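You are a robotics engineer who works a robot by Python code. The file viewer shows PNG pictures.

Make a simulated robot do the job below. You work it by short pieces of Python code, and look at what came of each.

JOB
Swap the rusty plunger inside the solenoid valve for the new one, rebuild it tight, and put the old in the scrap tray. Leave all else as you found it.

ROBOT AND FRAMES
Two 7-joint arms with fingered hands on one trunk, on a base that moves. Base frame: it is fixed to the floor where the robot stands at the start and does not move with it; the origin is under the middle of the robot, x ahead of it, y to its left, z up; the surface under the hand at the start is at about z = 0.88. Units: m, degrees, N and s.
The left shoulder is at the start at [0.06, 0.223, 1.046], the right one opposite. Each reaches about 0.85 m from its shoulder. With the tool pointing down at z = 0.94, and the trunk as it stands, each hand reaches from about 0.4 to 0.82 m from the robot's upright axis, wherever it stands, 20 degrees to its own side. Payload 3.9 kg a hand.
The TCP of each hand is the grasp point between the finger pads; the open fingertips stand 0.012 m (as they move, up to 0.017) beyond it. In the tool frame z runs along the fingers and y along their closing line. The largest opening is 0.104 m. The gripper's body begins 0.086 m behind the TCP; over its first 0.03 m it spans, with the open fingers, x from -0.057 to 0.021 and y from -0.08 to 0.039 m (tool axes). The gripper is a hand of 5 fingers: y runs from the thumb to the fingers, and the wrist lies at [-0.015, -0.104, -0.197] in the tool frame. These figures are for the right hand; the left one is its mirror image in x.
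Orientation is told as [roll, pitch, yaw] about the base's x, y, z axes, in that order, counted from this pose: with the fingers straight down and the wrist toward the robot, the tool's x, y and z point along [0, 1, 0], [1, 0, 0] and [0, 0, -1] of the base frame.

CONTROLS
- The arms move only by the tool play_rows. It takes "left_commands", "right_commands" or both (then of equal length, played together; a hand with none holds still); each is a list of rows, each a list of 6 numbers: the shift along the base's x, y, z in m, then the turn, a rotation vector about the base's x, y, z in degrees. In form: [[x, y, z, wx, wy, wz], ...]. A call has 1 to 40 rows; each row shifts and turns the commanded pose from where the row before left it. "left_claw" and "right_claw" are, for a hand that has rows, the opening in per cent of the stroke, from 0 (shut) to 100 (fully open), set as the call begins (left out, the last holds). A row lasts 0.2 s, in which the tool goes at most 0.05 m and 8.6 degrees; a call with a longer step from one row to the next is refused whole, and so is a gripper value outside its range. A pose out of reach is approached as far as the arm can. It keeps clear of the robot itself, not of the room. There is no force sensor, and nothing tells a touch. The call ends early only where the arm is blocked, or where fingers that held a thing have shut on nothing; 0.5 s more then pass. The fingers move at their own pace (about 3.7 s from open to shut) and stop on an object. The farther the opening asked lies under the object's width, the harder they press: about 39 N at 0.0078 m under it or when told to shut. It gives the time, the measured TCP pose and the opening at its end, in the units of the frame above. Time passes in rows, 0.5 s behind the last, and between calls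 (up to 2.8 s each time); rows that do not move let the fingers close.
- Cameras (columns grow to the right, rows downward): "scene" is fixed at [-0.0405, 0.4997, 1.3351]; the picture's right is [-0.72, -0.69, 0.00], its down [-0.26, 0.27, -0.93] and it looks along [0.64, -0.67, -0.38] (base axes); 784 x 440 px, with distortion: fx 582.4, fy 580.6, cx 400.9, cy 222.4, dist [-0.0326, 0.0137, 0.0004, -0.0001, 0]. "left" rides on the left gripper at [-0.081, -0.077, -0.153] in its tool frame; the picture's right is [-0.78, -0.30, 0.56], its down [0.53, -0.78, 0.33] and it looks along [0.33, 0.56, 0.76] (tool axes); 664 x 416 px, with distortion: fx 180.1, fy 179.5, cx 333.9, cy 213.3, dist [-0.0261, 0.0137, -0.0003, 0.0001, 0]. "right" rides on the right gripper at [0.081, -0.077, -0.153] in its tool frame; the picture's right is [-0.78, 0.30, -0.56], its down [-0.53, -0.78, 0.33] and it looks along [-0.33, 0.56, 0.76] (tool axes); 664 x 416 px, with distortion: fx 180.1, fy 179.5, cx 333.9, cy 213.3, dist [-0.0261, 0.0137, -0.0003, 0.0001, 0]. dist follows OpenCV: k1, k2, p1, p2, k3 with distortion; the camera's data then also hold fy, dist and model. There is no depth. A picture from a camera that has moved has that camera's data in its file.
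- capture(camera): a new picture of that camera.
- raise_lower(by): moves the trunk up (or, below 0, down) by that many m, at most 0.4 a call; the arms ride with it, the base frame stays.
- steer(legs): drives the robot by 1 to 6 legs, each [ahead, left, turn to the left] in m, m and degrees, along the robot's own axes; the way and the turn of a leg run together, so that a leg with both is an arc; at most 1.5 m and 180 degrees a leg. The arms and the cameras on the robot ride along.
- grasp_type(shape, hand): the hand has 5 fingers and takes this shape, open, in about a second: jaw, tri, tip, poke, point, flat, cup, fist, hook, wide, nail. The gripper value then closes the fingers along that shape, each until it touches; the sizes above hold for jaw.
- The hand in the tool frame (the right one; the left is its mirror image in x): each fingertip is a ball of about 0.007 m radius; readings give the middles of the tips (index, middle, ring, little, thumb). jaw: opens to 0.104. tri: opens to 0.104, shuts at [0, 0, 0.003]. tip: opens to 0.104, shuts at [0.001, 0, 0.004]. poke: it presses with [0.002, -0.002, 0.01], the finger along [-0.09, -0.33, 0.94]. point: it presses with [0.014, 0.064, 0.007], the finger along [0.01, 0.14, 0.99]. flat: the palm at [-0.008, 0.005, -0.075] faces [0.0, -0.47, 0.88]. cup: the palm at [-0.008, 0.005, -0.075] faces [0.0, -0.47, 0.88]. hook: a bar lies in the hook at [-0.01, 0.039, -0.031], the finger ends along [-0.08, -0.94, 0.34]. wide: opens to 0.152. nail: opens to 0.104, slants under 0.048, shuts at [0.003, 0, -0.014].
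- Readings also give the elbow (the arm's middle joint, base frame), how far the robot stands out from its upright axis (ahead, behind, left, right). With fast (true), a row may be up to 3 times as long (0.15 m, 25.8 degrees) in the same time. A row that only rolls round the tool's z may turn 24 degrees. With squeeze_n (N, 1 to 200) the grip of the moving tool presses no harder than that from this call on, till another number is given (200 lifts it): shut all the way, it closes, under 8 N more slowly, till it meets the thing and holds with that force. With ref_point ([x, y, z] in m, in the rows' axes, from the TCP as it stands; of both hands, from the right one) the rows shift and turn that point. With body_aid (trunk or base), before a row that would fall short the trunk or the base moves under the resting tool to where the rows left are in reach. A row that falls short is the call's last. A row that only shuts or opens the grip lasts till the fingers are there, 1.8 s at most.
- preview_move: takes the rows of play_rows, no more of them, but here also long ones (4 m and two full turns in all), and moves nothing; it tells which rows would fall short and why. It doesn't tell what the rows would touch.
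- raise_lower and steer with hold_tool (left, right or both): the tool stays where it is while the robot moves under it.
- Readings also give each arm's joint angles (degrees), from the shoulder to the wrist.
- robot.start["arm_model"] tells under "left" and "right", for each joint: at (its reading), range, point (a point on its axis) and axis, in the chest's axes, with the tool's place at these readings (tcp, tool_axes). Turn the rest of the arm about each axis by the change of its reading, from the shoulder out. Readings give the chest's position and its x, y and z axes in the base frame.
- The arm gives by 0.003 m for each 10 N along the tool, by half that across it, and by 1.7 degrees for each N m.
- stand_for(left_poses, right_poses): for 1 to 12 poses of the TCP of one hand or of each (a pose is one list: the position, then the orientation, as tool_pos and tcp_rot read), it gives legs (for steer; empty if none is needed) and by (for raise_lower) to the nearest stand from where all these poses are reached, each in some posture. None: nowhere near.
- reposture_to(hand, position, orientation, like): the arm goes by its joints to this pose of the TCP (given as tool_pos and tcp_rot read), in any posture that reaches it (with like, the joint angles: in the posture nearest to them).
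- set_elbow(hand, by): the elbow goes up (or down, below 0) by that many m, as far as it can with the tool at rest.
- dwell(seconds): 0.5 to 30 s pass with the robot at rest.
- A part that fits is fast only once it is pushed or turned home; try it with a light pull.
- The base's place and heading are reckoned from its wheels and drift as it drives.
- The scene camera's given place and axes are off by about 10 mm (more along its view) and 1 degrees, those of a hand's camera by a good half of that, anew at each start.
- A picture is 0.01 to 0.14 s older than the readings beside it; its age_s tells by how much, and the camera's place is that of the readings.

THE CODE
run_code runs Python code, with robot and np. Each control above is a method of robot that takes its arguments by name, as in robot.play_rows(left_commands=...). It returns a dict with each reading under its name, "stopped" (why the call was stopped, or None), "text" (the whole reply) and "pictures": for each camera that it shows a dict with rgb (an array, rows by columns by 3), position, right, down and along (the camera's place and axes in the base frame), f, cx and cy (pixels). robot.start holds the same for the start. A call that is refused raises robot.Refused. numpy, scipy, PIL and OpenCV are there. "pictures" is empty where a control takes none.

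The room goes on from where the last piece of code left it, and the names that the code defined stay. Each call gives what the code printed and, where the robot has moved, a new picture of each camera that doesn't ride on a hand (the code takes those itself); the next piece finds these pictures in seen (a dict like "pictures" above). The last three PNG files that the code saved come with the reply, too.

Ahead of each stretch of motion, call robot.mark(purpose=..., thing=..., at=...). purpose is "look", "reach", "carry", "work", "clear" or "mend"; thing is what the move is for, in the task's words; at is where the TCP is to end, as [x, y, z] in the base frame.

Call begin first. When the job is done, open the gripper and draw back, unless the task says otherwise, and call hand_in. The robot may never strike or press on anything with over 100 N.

Request:
begin()

```text
The code runs in /workdir/runs/start0.
t: 0.0
left_tool_pos: [0.4279, 0.2123, 1.0929]
left_tcp_rot: [0.0, 0.1, 0.0]
left_opening: 0.1034
left_shape: jaw
left_fingertips: [[-0.0061, 0.0586, 0.0028], [0.0101, 0.0587, 0.0044], [0.0285, 0.0604, 0.0002], [0.0435, 0.0567, -0.019], [-0.0006, -0.0591, 0.0023]]
left_joint angles: [111.0, 48.7, -49.7, 118.1, 83.6, -115.2, 61.9]
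left_elbow: [0.28, 0.4614, 1.1021]
right_tool_pos: [0.4872, -0.2185, 1.1269]
right_tcp_rot: [0.1, 0.1, -0.1]
right_opening: 0.1037
right_shape: jaw
right_fingertips: [[0.0057, 0.0583, 0.0029], [-0.0116, 0.0589, 0.0039], [-0.0285, 0.059, 0.0003], [-0.0433, 0.057, -0.0186], [0.0003, -0.0581, 0.0023]]
right_joint angles: [112.3, 42.7, -50.1, 102.6, -104.0, 115.0, -129.5]
right_elbow: [0.3007, -0.4345, 1.111]
trunk travel left (down, up): [-0.171, 0.221]
robot x, y, heading: [0.0006, 0.0025, 0.2]
stands out: [0.563, 0.425, 0.537, 0.514]
chest position: [0.0225, 0.0004, 1.0519]
chest axes: [[0.9846, 0.0, -0.175], [0.0, 1.0, -0.0001], [0.175, 0.0001, 0.9846]]
at 0 s; pictures: scene
```

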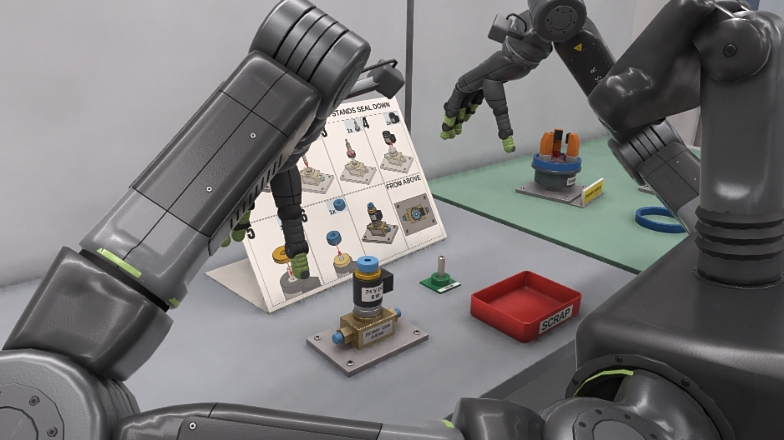

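```python
from PIL import Image
import cv2
print(robot.start.keys())
print(robot.start['text'] if 'text' in robot.start else '')
print(robot.start['arm_model'])
def save(p,name,s=1,crop=None):
    im=Image.fromarray(p['rgb'])
    if crop: im=im.crop(crop)
    if s!=1: im=im.resize((int(im.width*s),int(im.height*s)),Image.LANCZOS)
    im.save(name)
P={}
for c in ['scene','left','right']:
    r=robot.capture(camera=c)
    P[c]=r['pictures'][c]
    print({k:v for k,v in P[c].items() if k!='rgb'})
save(P['scene'],'s.png',3,(200,80,620,400))
save(P['left'],'l.png',2)
save(P['right'],'r.png',2)
```

```text
dict_keys(['stopped', 'text', 't', 'left_tool_pos', 'left_tcp_rot', 'left_opening', 'left_shape', 'left_fingertips', 'left_joint angles', 'left_elbow', 'right_tool_pos', 'right_tcp_rot', 'right_opening', 'right_shape', 'right_fingertips', 'right_joint angles', 'right_elbow', 'trunk travel left (down, up)', 'robot x, y, heading', 'stands out', 'chest position', 'chest axes', 'pictures', 'arm_model'])
t: 0.0
left_tool_pos: [0.4279, 0.2123, 1.0929]
left_tcp_rot: [0.0, 0.1, 0.0]
left_opening: 0.1034
left_shape: jaw
left_fingertips: [[-0.0061, 0.0586, 0.0028], [0.0101, 0.0587, 0.0044], [0.0285, 0.0604, 0.0002], [0.0435, 0.0567, -0.019], [-0.0006, -0.0591, 0.0023]]
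left_joint angles: [111.0, 48.7, -49.7, 118.1, 83.6, -115.2, 61.9]
left_elbow: [0.28, 0.4614, 1.1021]
right_tool_pos: [0.4872, -0.2185, 1.1269]
right_tcp_rot: [0.1, 0.1, -0.1]
right_opening: 0.1037
right_shape: jaw
right_fingertips: [[0.0057, 0.0583, 0.0029], [-0.0116, 0.0589, 0.0039], [-0.0285, 0.059, 0.0003], [-0.0433, 0.057, -0.0186], [0.0003, -0.0581, 0.0023]]
right_joint angles: [112.3, 42.7, -50.1, 102.6, -104.0, 115.0, -129.5]
right_elbow: [0.3007, -0.4345, 1.111]
trunk travel left (down, up): [-0.171, 0.221]
robot x, y, heading: [0.0006, 0.0025, 0.2]
stands out: [0.563, 0.425, 0.537, 0.514]
chest position: [0.0225, 0.0004, 1.0519]
chest axes: [[0.9846, 0.0, -0.175], [0.0, 1.0, -0.0001], [0.175, 0.0001, 0.9846]]
{'left': {'at': [110.95, 48.74, -49.74, 118.11, 83.61, -115.24, 61.92], 'range': [[-66.0, 170.0], [-23.0, 147.0], [-147.0, 147.0], [2.0, 144.0], [-164.0, 164.0], [-115.0, 115.0], [-172.0, 172.0]], 'point': [[0.038, 0.1535, 0.0004], [0.038, 0.223, 0.0004], [0.0985, 0.2969, 0.0237], [0.2456, 0.4592, 0.0942], [0.2572, 0.3905, 0.1643], [0.2525, 0.2264, 0.2881], [0.2928, 0.2264, 0.2507]], 'axis': [[0.0, -1.0, -0.0001], [-0.3593, -0.0001, 0.9332], [-0.6154, -0.7518, -0.237], [0.7276, -0.4261, -0.5376], [0.0226, 0.7981, -0.6021], [-0.6003, -0.4707, -0.6465], [-0.7328, -0.0001, 0.6805]], 'slides': [False, False, False, False, False, False, False], 'tcp': [0.39, 0.2114, 0.1123], 'tool_axes': [[-0.0002, 1.0, 0.0], [0.9844, 0.0001, 0.1757], [0.1757, 0.0001, -0.9844]]}, 'right': {'at': [112.33, 42.72, -50.14, 102.64, -104.01, 115.03, -129.53], 'range': [[-66.0, 170.0], [-23.0, 147.0], [-147.0, 147.0], [2.0, 144.0], [-164.0, 164.0], [-115.0, 115.0], [-172.0, 172.0]], 'point': [[0.038, -0.1536, 0.0004], [0.038, -0.2231, 0.0004], [0.1047, -0.2898, 0.0279], [0.2652, -0.4341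, 0.108], [0.2875, -0.3772, 0.1857], [0.3044, -0.2336, 0.3319], [0.3447, -0.2336, 0.2944]], 'axis': [[0.0, -1.0, -0.0001], [0.3816, 0.0001, -0.9243], [0.6791, -0.6784, 0.2803], [-0.6948, -0.4709, 0.5436], [0.0824, 0.6987, 0.7106], [-0.525, 0.6366, -0.565], [0.7327, 0.0002, -0.6806]], 'slides': [False, False, False, False, False, False, False], 'tcp': [0.4419, -0.2185, 0.156], 'tool_axes': [[-0.0001, 1.0, 0.0002], [0.9845, 0.0, 0.1755], [0.1755, 0.0002, -0.9845]]}}
{'position': array([-0.0405,  0.4997,  1.3351]), 'right': array([-0.7244, -0.6894,  0.    ]), 'down': array([-0.2607,  0.274 , -0.9257]), 'along': array([ 0.6382, -0.6706, -0.3782]), 'f': 582.4, 'cx': 400.9, 'cy': 222.4, 'fy': 580.6, 'dist': array([-0.0326,  0.0137,  0.0004, -0.0001,  0.    ]), 'model': 'radial', 'age_s': 0.045}
{'position': array([0.3517, 0.1301, 1.2459]), 'right': array([-0.2949, -0.777 , -0.5562]), 'down': array([-0.7786,  0.5329, -0.3315]), 'along': array([ 0.554 ,  0.3353, -0.7621]), 'f': 180.1, 'cx': 333.9, 'cy': 213.3, 'fy': 179.5, 'dist': array([-0.0261,  0.0137, -0.0003,  0.0001,  0.    ]), 'model': 'radial', 'age_s': 0.045}
{'position': array([ 0.4123, -0.137 ,  1.2786]), 'right': array([ 0.2973, -0.776 ,  0.5563]), 'down': array([-0.7768, -0.5353, -0.3316]), 'along': array([ 0.5551, -0.3335, -0.7619]), 'f': 180.1, 'cx': 333.9, 'cy': 213.3, 'fy': 179.5, 'dist': array([-0.0261,  0.0137, -0.0003,  0.0001,  0.    ]), 'model': 'radial', 'age_s': 0.032}
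at 0 s; pictures: s.png, l.png, r.png
```

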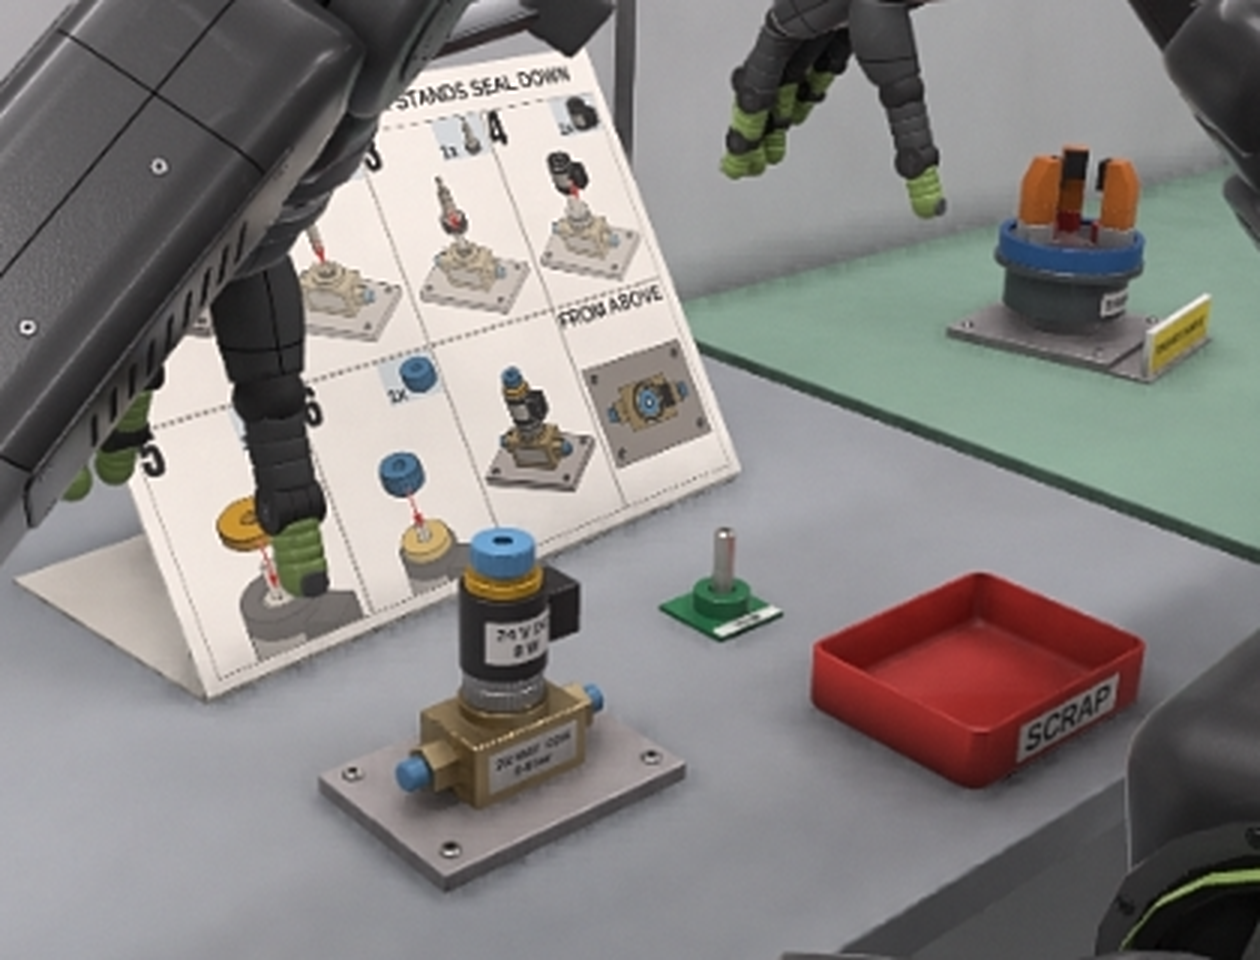

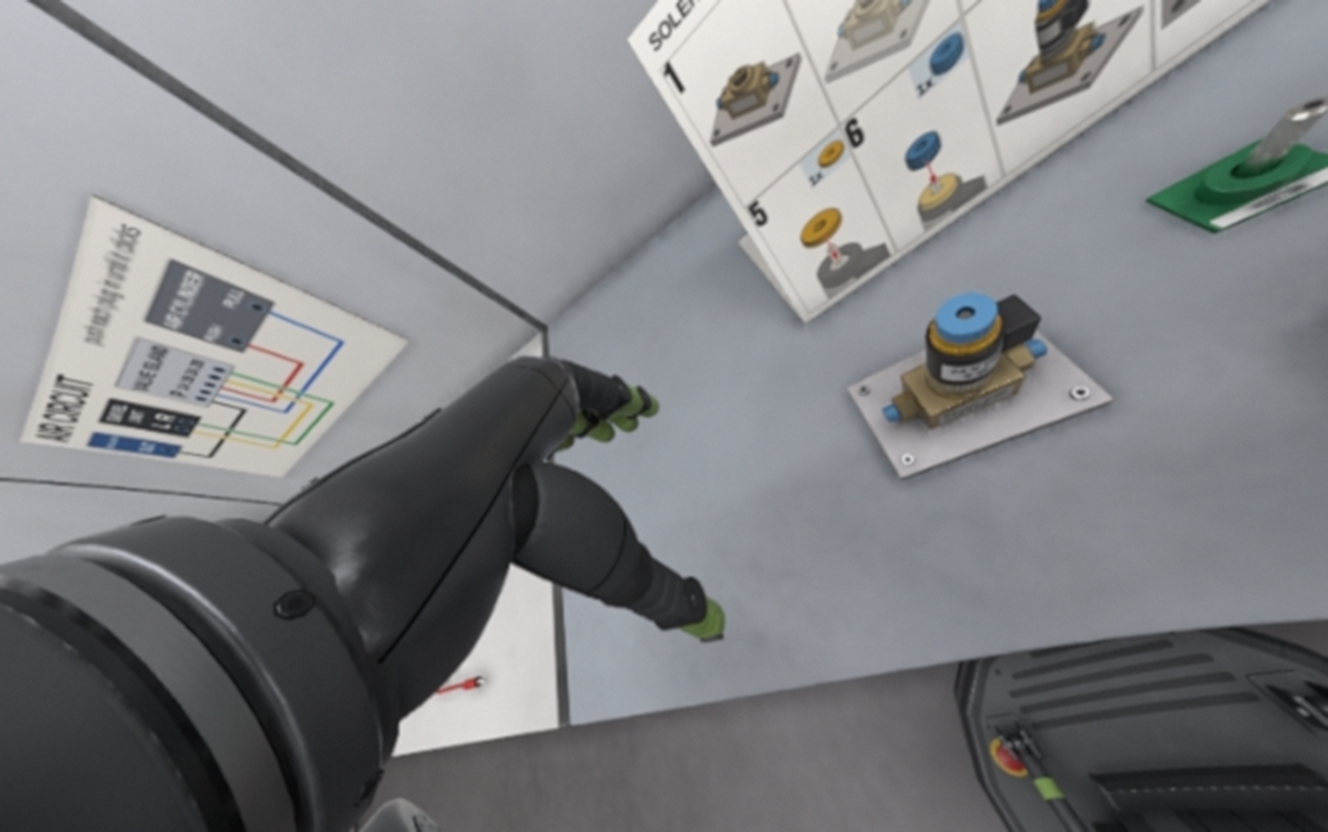

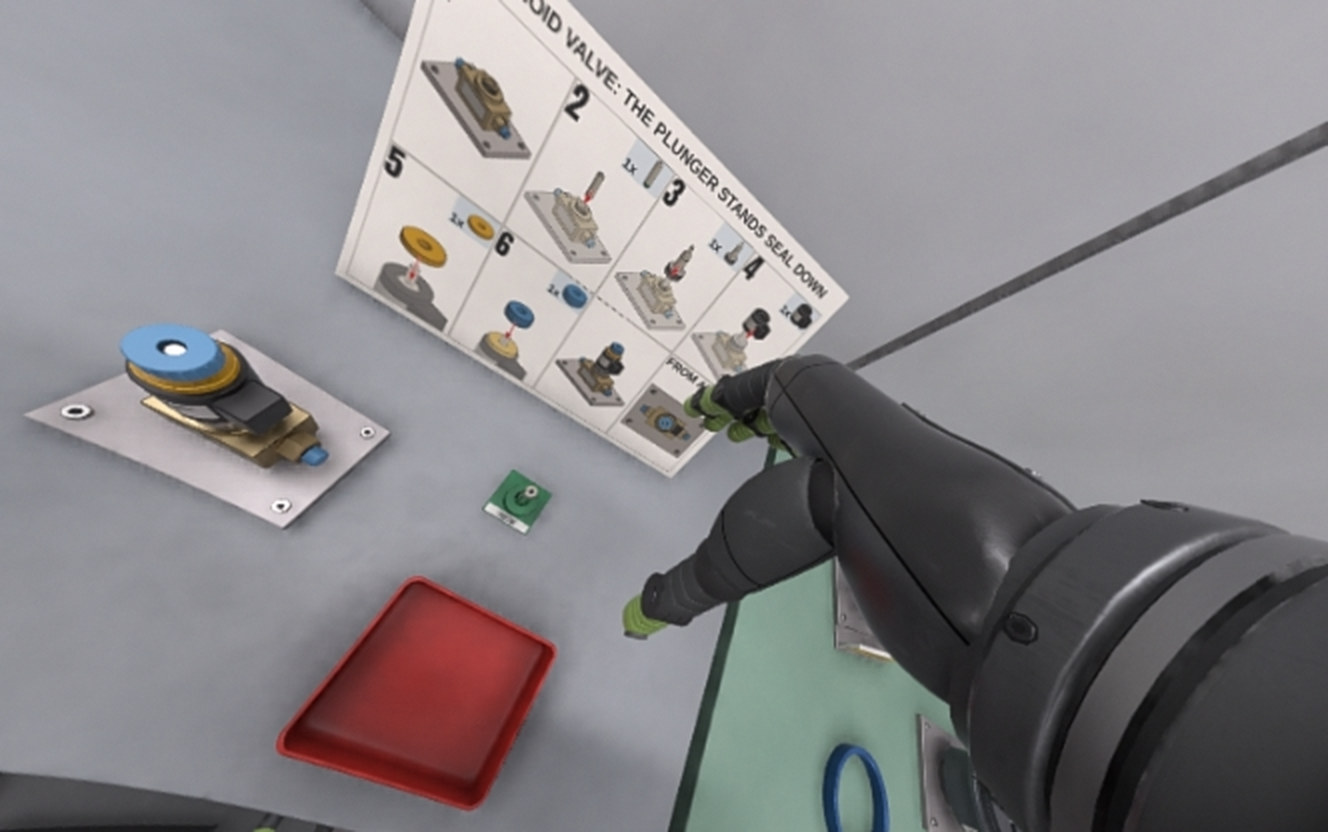

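```python
def stack(cam,n=8):
    a=[]
    for i in range(n):
        p=robot.capture(camera=cam)['pictures'][cam]; a.append(p['rgb'].astype(float))
    p=dict(p); p['rgb']=np.clip(np.mean(a,0),0,255).round().astype(np.uint8); 
    p['sd']=np.std(a,0).mean()
    return p
for c in P: 
    P[c]=stack(c); print(P[c]['sd'])
save(P['scene'],'s.png',7,(290,90,450,260))
save(P['scene'],'s2.png',7,(300,240,470,385))
save(P['right'],'r.png',5,(160,0,430,245))
```

```text
0.7279591418373271
6.2078147695361725
6.338359084946575
at 0 s; pictures: s.png, s2.png, r.png
```

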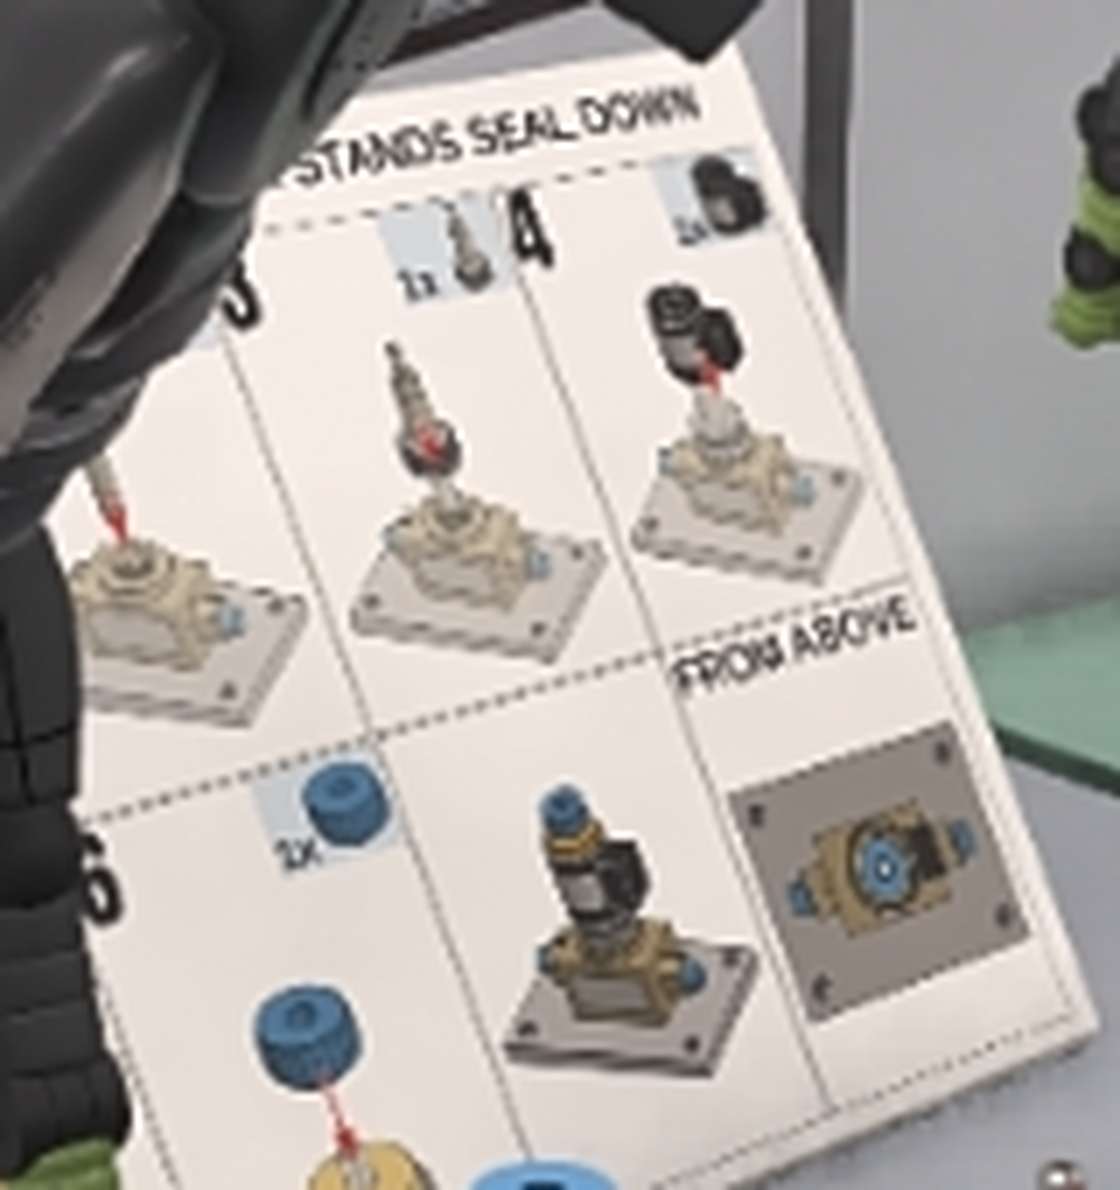

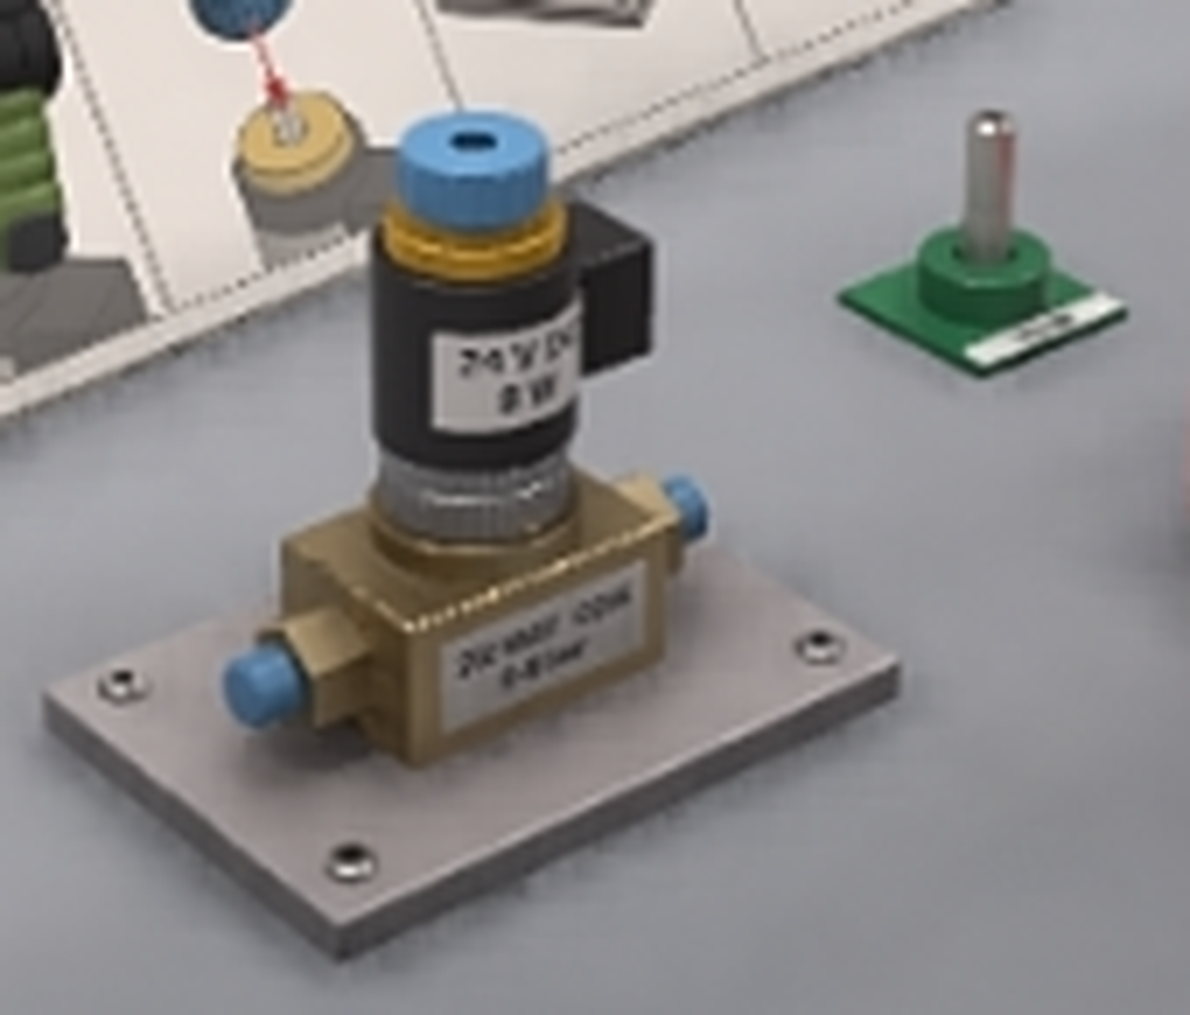

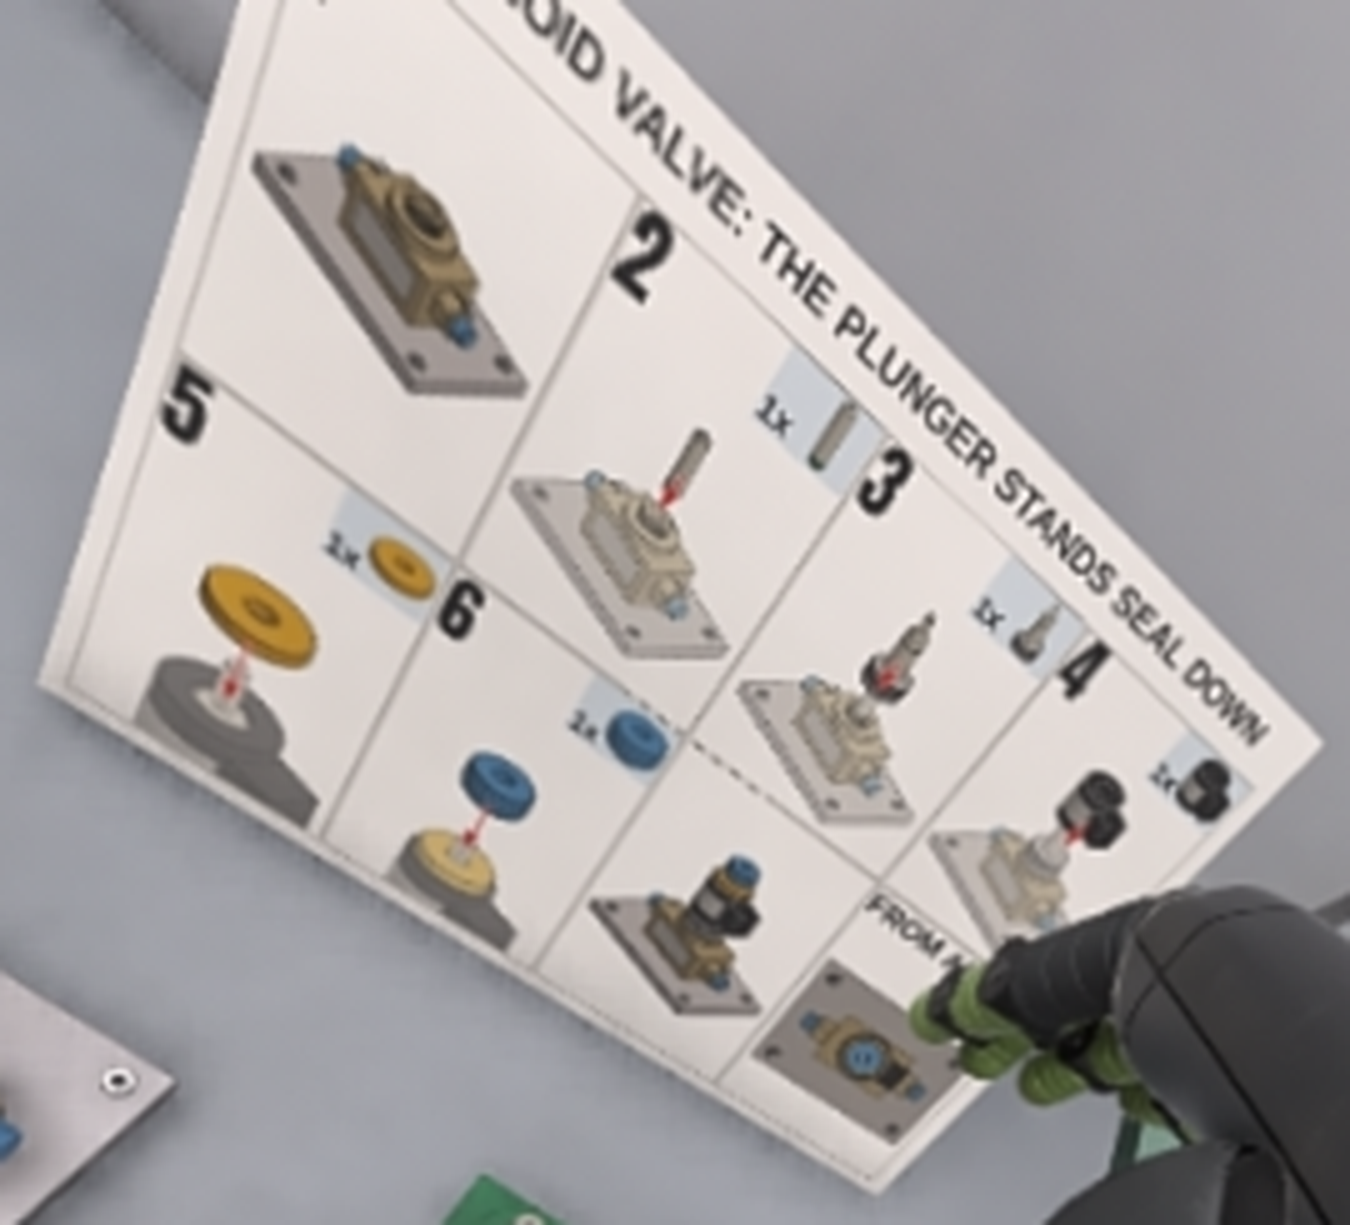

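```python
save(P['left'],'l.png',8,(415,130,565,250))
save(P['right'],'r.png',7,(5,150,205,275))
save(P['right'],'r2.png',7,(225,175,400,335))
```

```text
at 0 s; pictures: l.png, r.png, r2.png
```

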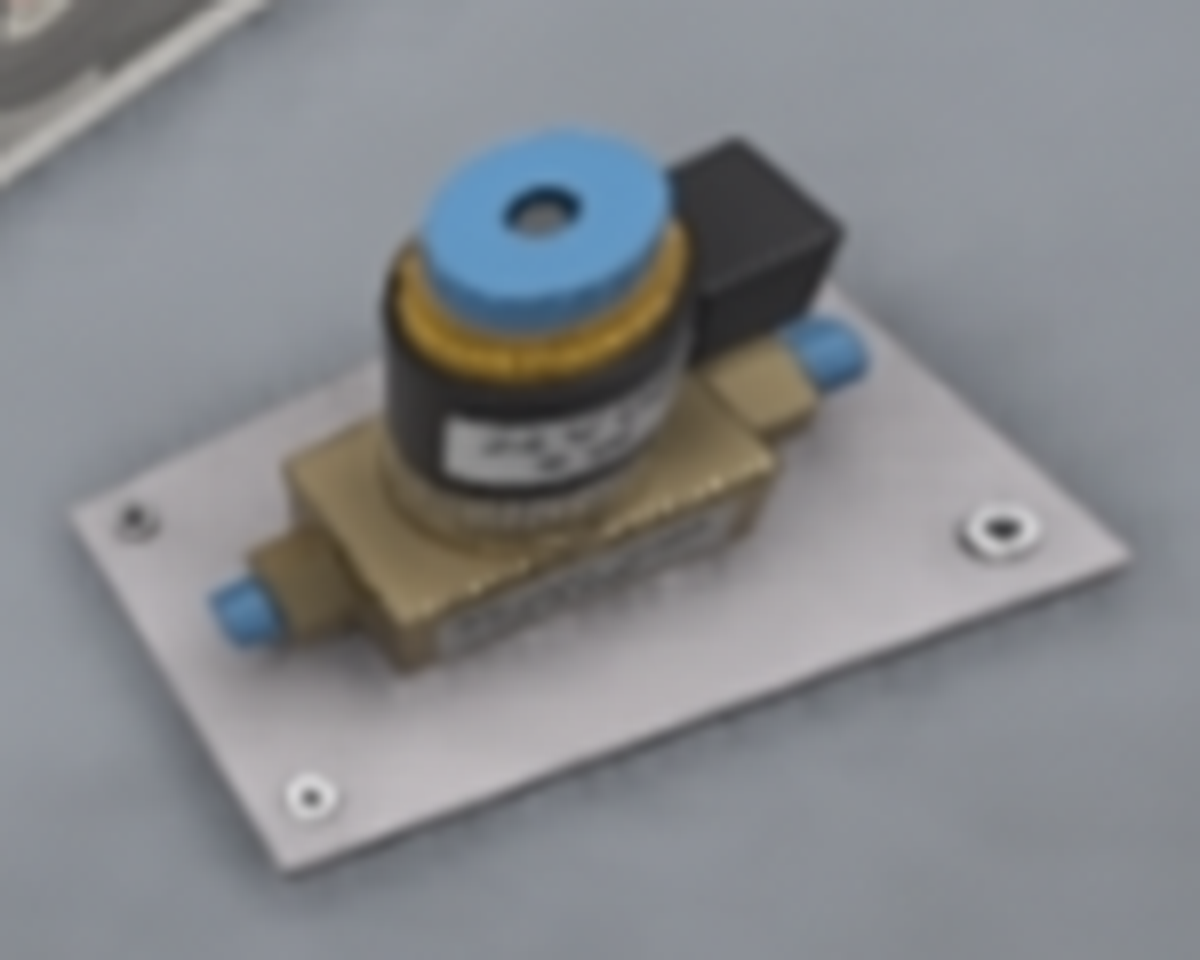

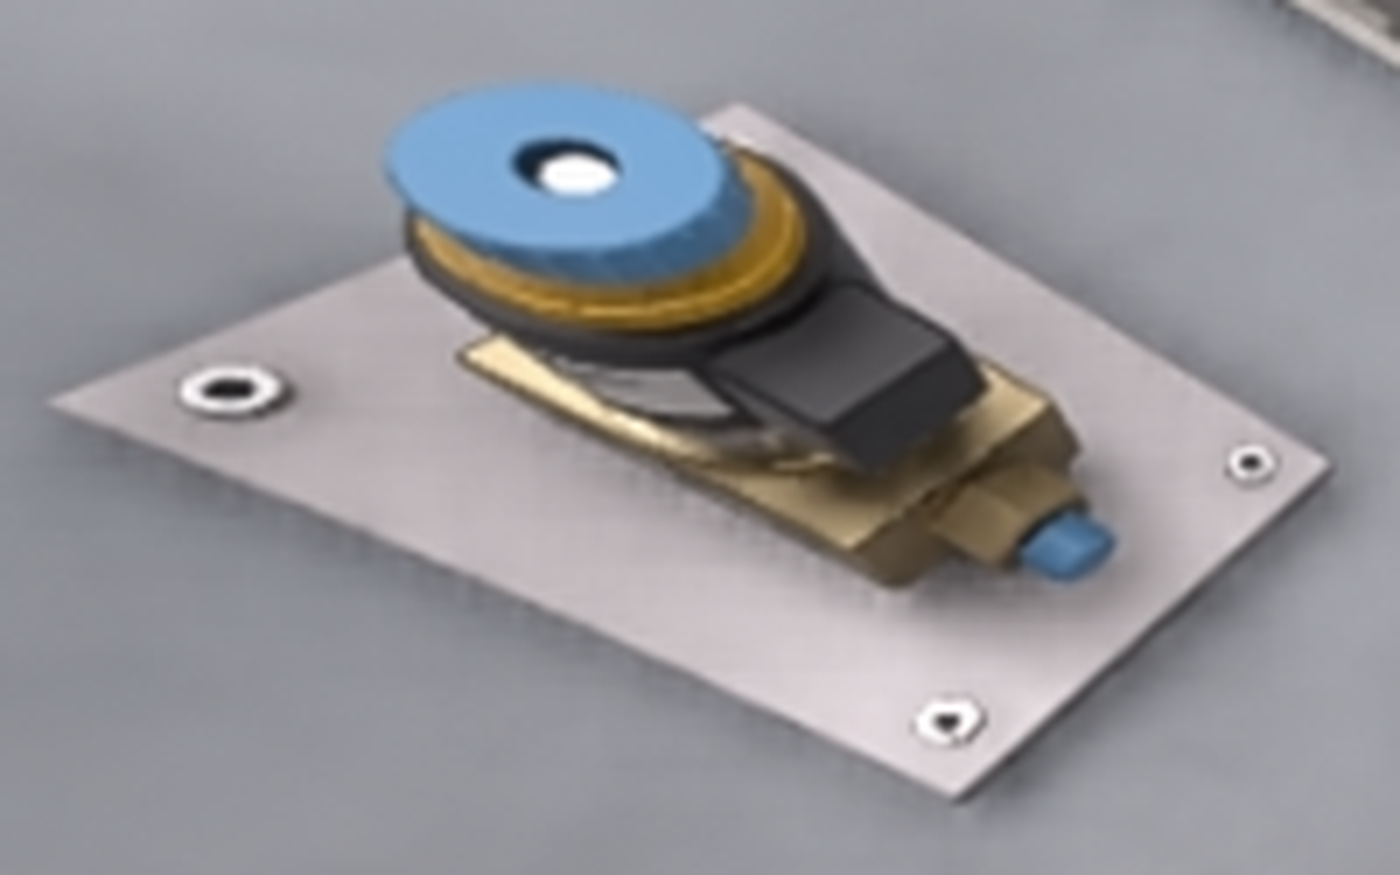

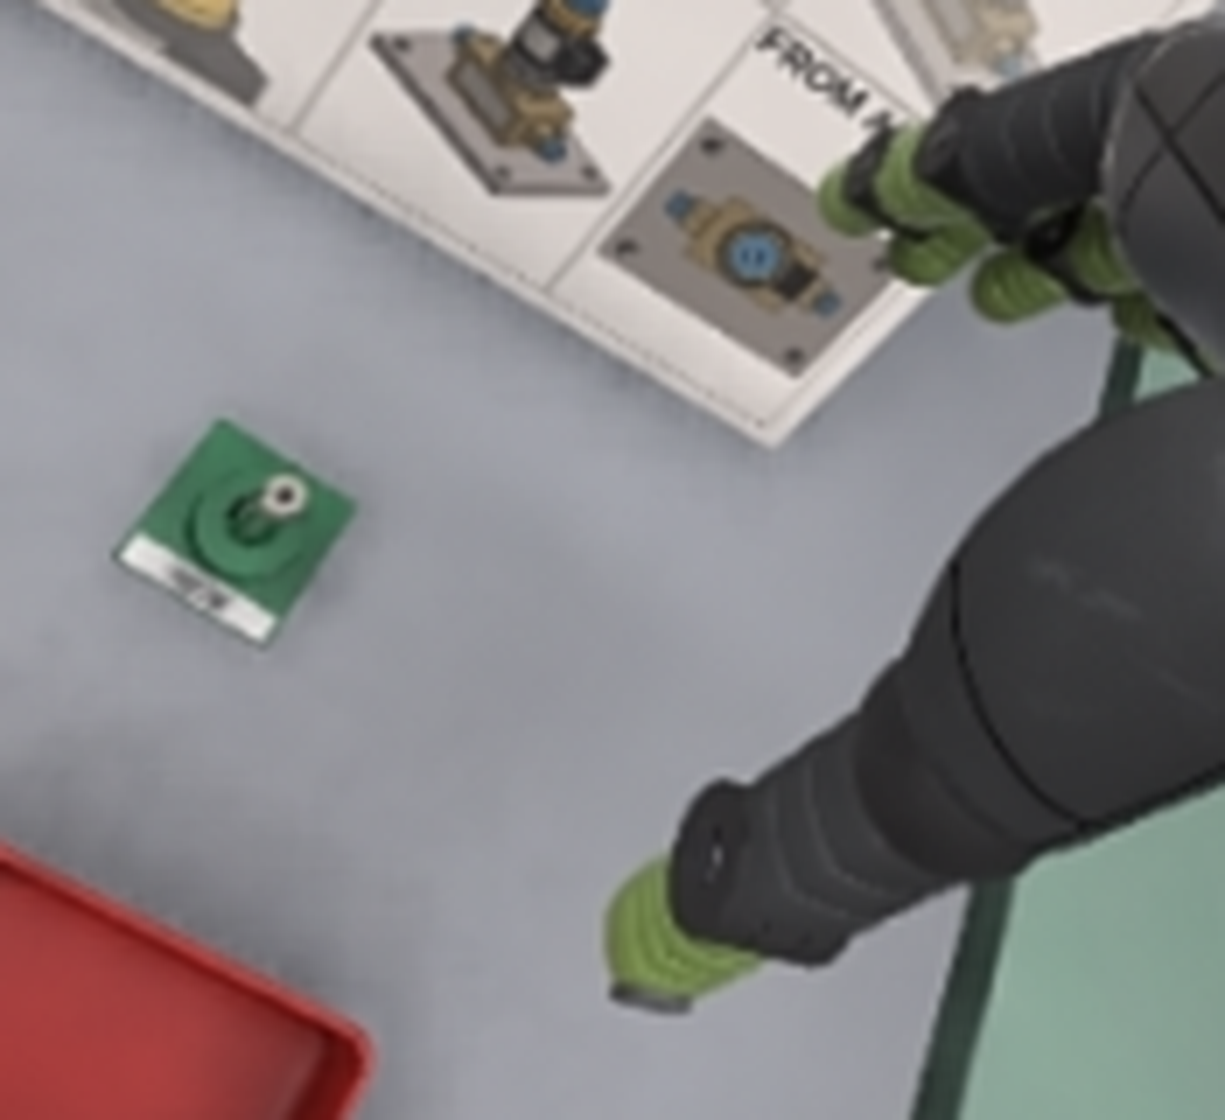

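```python
from scipy.spatial.transform import Rotation as Rot
from scipy.optimize import least_squares
np.set_printoptions(precision=4,suppress=True,linewidth=160)
R0=np.array([[0,1,0],[1,0,0],[0,0,-1.]]).T
def toolR(rpy): return Rot.from_euler('xyz',rpy,degrees=True).as_matrix()@R0
def camR(p):
    M=np.array([p['right'],p['down'],p['along']]).T
    u,s,vt=np.linalg.svd(M); return u@vt
CORR={c:np.zeros(6) for c in P}
def campose(p,c,corr=None):
    k=(corr or CORR)[c]; R=camR(p)
    return np.array(p['position'])+R@k[:3], R@Rot.from_rotvec(k[3:]).as_matrix()
def proj(p,c,X,corr=None):
    o,R=campose(p,c,corr); q=(np.atleast_2d(X)-o)@R
    x=q[:,0]/q[:,2]; y=q[:,1]/q[:,2]; k1,k2,p1,p2,k3=p['dist']; r2=x*x+y*y
    d=1+k1*r2+k2*r2*r2
    xd=x*d+2*p1*x*y+p2*(r2+2*x*x); yd=y*d+p1*(r2+2*y*y)+2*p2*x*y
    return np.squeeze(np.c_[p['f']*xd+p['cx'],p['fy']*yd+p['cy']])
def ray(p,c,uv):
    K=np.array([[p['f'],0,p['cx']],[0,p['fy'],p['cy']],[0,0,1]])
    n=cv2.undistortPointsIter(np.array([[uv]],float),K,np.array(p['dist']),None,None,(3,100,1e-9))[0,0]
    o,R=campose(p,c); d=R@np.array([n[0],n[1],1]); return o,d/np.linalg.norm(d)
def onz(p,c,uv,z):
    o,d=ray(p,c,uv); return o+d*(z-o[2])/d[2]
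def cp(x0,y0,s,U,V): return (x0+U/s-0.5,y0+V/s-0.5)
OBS=[]
def add(p,c,x0,y0,s,d):
    for k,v in d.items(): OBS.append((p,c,k,np.array(cp(x0,y0,s,*v))))
P0=dict(P)
add(P0['scene'],'scene',300,240,7,dict(sNL=(351,858),sFL=(123,683),sNR=(819,643),nut=(473,141),pNL=(340,925),pFL=(45,692),pNR=(900,660),pl=(991,122),gFL=(838,295),gNL=(980,370),gNR=(1128,308),cNR=(653,238),cFR=(583,200),bNL=(410,628),bFL=(283,540),bNR=(668,520)))
add(P0['left'],'left',415,130,8,dict(sNL=(311,797),sFL=(135,520),sNR=(1002,529),nut=(542,211),pNL=(287,872),pFL=(68,512),pNR=(1133,553),cNR=(845,232),cFR=(738,137),bNL=(405,622),bFL=(285,467),bNR=(775,462)))
add(P0['right'],'right',5,150,7,dict(sNL=(231,390),sNR=(947,720),sFR=(1250,462),nut=(566,166),pNL=(48,402),pNR=(957,797),pFR=(1330,462),pFL=(738,102),cNR=(828,428),cFR=(952,337),bNL=(460,353),bNR=(853,550),bFR=(1050,402)))
add(P0['right'],'right',225,175,7,dict(pl=(284,495),gFL=(220,418),gNL=(113,553),gNR=(264,648),gFR=(357,502),kBR=(775,447)))
add(P0['right'],'right',160,0,5,dict(kBL=(38,683),kTR=(1323,743)))
add(P0['scene'],'scene',290,90,7,dict(kBR=(1100,1030),kTR=(735,42)))
add(P0['scene'],'scene',200,80,3,dict(kBL=(208,697)))
add(P0['left'],'left',0,0,2,dict(kBL=(806,321),gFL=(1147,199),gNL=(1215,232),pl=(1311,109)))
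def tri(name):
    A=np.zeros((3,3));b=np.zeros(3)
    for p,c,k,uv in OBS:
        if k==name:
            o,d=ray(p,c,uv);M=np.eye(3)-np.outer(d,d);A+=M;b+=M@o
    return np.linalg.solve(A,b)
from collections import Counter
FIX=[] # (pic,cam,X,uv,sigma)
def BA(verbose=True):
    global CORR,PTS
    cnt=Counter(o[2] for o in OBS); names=[k for k in cnt if cnt[k]>1]
    x0=np.r_[np.concatenate([CORR[c] for c in ['scene','left','right']]),np.concatenate([tri(n) for n in names])]
    def un(x): return {c:x[6*i:6*i+6] for i,c in enumerate(['scene','left','right'])},{n:x[18+3*i:21+3*i] for i,n in enumerate(names)}
    def f(x):
        co,pt=un(x); r=[]
        for p,c,k,uv in OBS:
            if k in pt: r+=list((proj(p,c,pt[k],co)-uv)/0.4)
        for p,c,X,uv,s in FIX: r+=list((proj(p,c,X,co)-uv)/s)
        for c in co:
            m=1 if c=='scene' else .55
            r+=list(co[c][:3]/(np.array([.007,.007,.012])*m))+list(co[c][3:]/np.radians(.7*m))
        for g in (['sNL','sFL','sNR','sFR'],['pNL','pFL','pNR','pFR'],['gFL','gNL','gNR','gFR'],['kBL','kBR'],['bNL','bFL','bNR','bFR']):
            g=[k for k in g if k in pt]; z=np.array([pt[k][2] for k in g]); r+=list((z-z.mean())/.0003)
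        return np.array(r)
    s=least_squares(f,x0,loss='soft_l1',x_scale=.001); CORR,PTS=un(s.x)
    cov=np.linalg.inv(s.jac.T@s.jac); sd=np.sqrt(np.diag(cov))
    if verbose:
        print('rms',np.sqrt(np.mean(s.fun**2)))
        for c in CORR: print(c,CORR[c][:3],np.degrees(CORR[c][3:]))
        for i,n in enumerate(PTS): print(n,PTS[n],sd[18+3*i:21+3*i])
for n in ['nut','pl','sNL']: print(n,tri(n))
BA()
```

```text
nut [0.4734 0.0255 0.999 ]
pl [ 0.5158 -0.1849  0.9183]
sNL [0.4405 0.0888 0.8825]
rms 0.4797954506916551
scene [-0.0061  0.0008 -0.0029] [ 0.7475  0.3552 -1.0851]
left [ 0.0011 -0.0013 -0.0003] [-0.506  -0.2589 -0.3057]
right [-0.0005  0.0008 -0.0034] [ 0.0344 -0.0259  0.5442]
sNL [0.4388 0.0889 0.892 ] [0.0042 0.0033 0.0073]
sFL [0.5145 0.0818 0.892 ] [0.0049 0.0033 0.0073]
sNR [ 0.4277 -0.0274  0.8921] [0.0041 0.0032 0.0073]
nut [0.4719 0.0271 1.0067] [0.0042 0.003  0.0058]
pNL [0.4285 0.1009 0.8886] [0.0042 0.0033 0.0073]
pFL [0.5269 0.0918 0.8886] [0.005  0.0034 0.0073]
pNR [ 0.4155 -0.038   0.8887] [0.004  0.0032 0.0073]
pl [ 0.512  -0.1791  0.9308] [0.0048 0.0044 0.0069]
gFL [ 0.5388 -0.1566  0.8832] [0.0051 0.0042 0.0075]
gNL [ 0.4902 -0.1515  0.8832] [0.0046 0.0041 0.0075]
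gNR [ 0.485  -0.2013  0.8832] [0.0047 0.0046 0.0075]
cNR [ 0.4574 -0.0075  0.9789] [0.0042 0.0031 0.0062]
cFR [ 0.4791 -0.009   0.9797] [0.0043 0.0031 0.0062]
bNL [0.4537 0.06   0.9221] [0.0043 0.0031 0.0069]
bFL [0.4943 0.0568 0.9222] [0.0046 0.0032 0.0069]
bNR [ 0.4478 -0.0024  0.922 ] [0.0042 0.0031 0.0069]
kBR [ 0.6292 -0.3384  0.8854] [0.0065 0.0066 0.0076]
kBL [0.6272 0.0836 0.8855] [0.0061 0.0036 0.0076]
kTR [ 0.7755 -0.3338  1.1474] [0.0096 0.0074 0.0054]
at 0 s; pictures: none, as the robot has not moved
```

```python
from PIL import ImageDraw
def circ(xy,z,r,n=60):
    t=np.linspace(0,2*np.pi,n); return np.c_[xy[0]+r*np.cos(t),xy[1]+r*np.sin(t),np.full(n,z)]
def over(p,c,name,crop,s,curves=(),balls=()):
    im=Image.fromarray(p['rgb']).crop(crop); im=im.resize((int(im.width*s),int(im.height*s)),Image.BICUBIC); d=ImageDraw.Draw(im)
    T=lambda uv:(np.atleast_2d(uv)+.5-np.array(crop[:2]))*s
    for cu in curves: d.line([tuple(q) for q in T(proj(p,c,cu))],fill=(255,0,0),width=1)
    o,R=campose(p,c)
    for X,r in balls:
        v=X-o; v/=np.linalg.norm(v); a=np.cross(v,[0.1,0.2,1]); a/=np.linalg.norm(a); b=np.cross(v,a); t=np.linspace(0,2*np.pi,40)
        d.line([tuple(q) for q in T(proj(p,c,X+r*(np.outer(np.cos(t),a)+np.outer(np.sin(t),b))))],fill=(255,0,255),width=1)
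    if name: im.save(name)
    return im
def tips(r,h): return np.array(r[h+'_tool_pos'])+np.array(r[h+'_fingertips'])@toolR(r[h+'_tcp_rot']).T
S=robot.capture(camera='scene')
AX=np.array([0.4716,0.0271])
cur=[circ(AX,z,r) for z,r in [(1.0065,.0145),(.994,.0145),(.994,.0175),(.988,.0175),(.988,.02),(.946,.02),(.93,.02),(.922,.021)]]
a=over(P0['scene'],'scene',None,(335,245,405,345),10,cur)
b=over(P0['left'],'left',None,(450,140,530,215),10,cur)
def side(ims,name):
    W=sum(i.width for i in ims);H=max(i.height for i in ims);o=Image.new('RGB',(W,H));x=0
    for i in ims:o.paste(i,(x,0));x+=i.width
    o.save(name)
side([a,b],'a.png')
bl=[(x,.007) for h in ['left','right'] for x in tips(S,h)]
side([over(P0['scene'],'scene',None,(210,180,330,290),6,(),bl),over(P0['scene'],'scene',None,(430,80,530,165),6,(),bl)],'b.png')
side([over(P0['left'],'left',None,(270,175,380,335),6,(),bl[:5]),over(P0['right'],'right',None,(295,175,405,335),6,(),bl[5:])],'c.png')
```

```text
Traceback (most recent call last):
  File "code5", line 26, in <module>
    bl=[(x,.007) for h in ['left','right'] for x in tips(S,h)]
                                                    ~~~~^^^^^
  File "code5", line 15, in tips
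    def tips(r,h): return np.array(r[h+'_tool_pos'])+np.array(r[h+'_fingertips'])@toolR(r[h+'_tcp_rot']).T
                                   ~^^^^^^^^^^^^^^^
KeyError: 'left_tool_pos'
at 0 s; pictures: a.png
```

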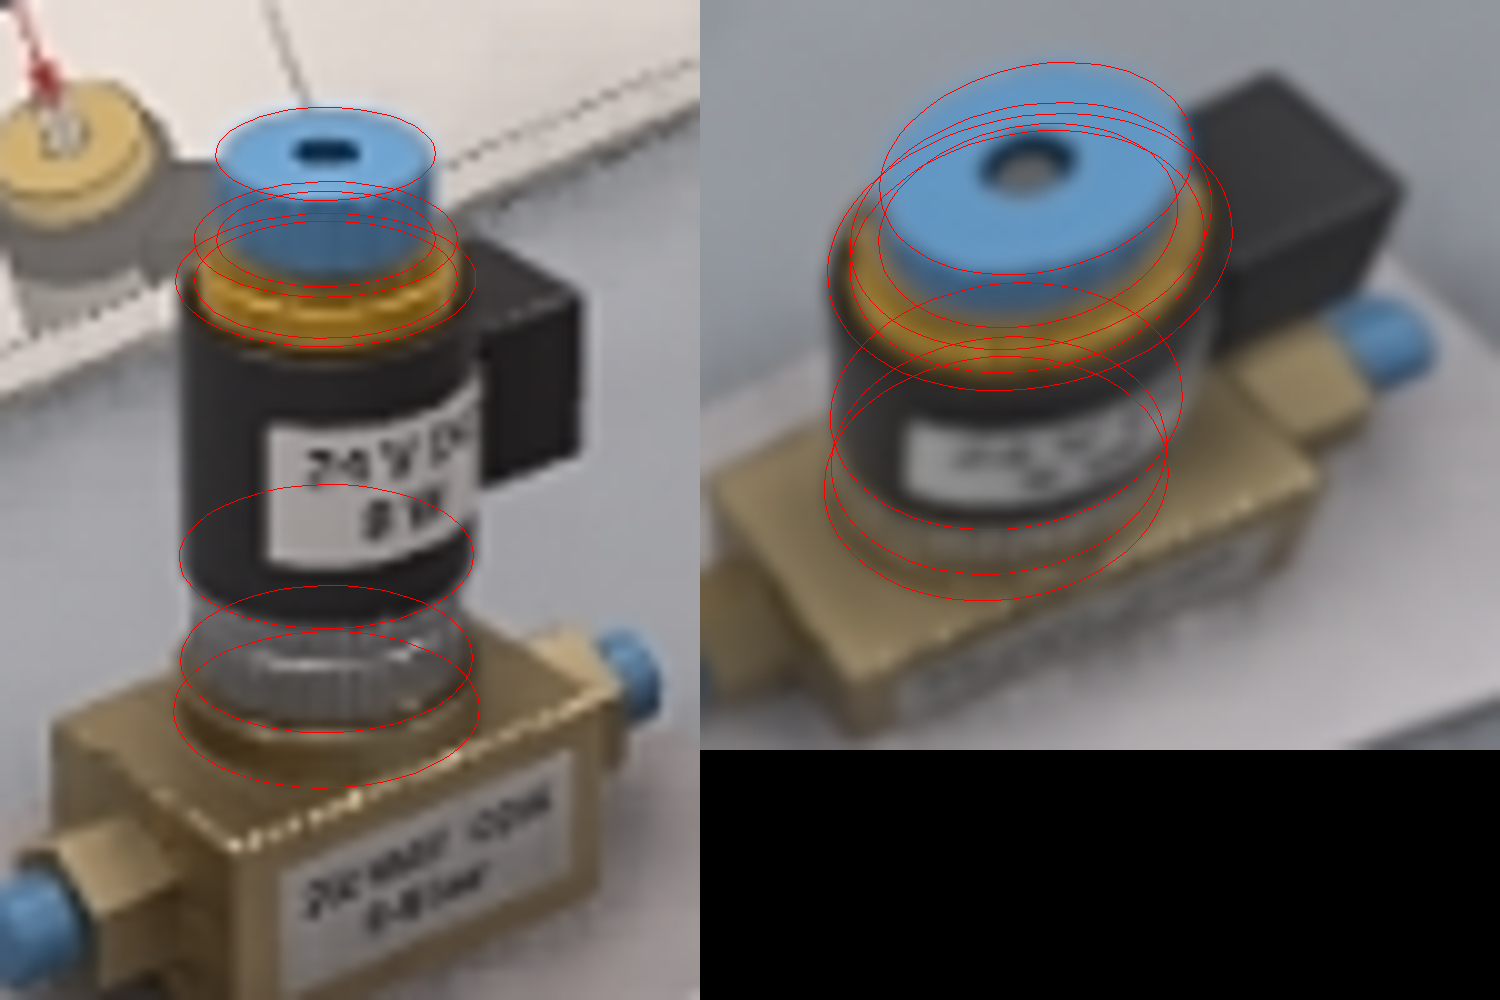

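```python
print(S.keys(),S['text'])
S=robot.start
bl=[(x,.007) for h in ['left','right'] for x in tips(S,h)]
side([over(P0['scene'],'scene',None,(210,180,330,290),6,(),bl),over(P0['scene'],'scene',None,(430,80,530,165),7,(),bl)],'b.png')
side([over(P0['left'],'left',None,(270,175,380,335),6,(),bl[:5]),over(P0['right'],'right',None,(295,175,405,335),6,(),bl[5:])],'c.png')
print([m for m in dir(robot) if not m.startswith('_')])
```

```text
dict_keys(['stopped', 'text', 'taken', 'pictures']) taken
['Refused', 'start']
at 0 s; pictures: b.png, c.png
```

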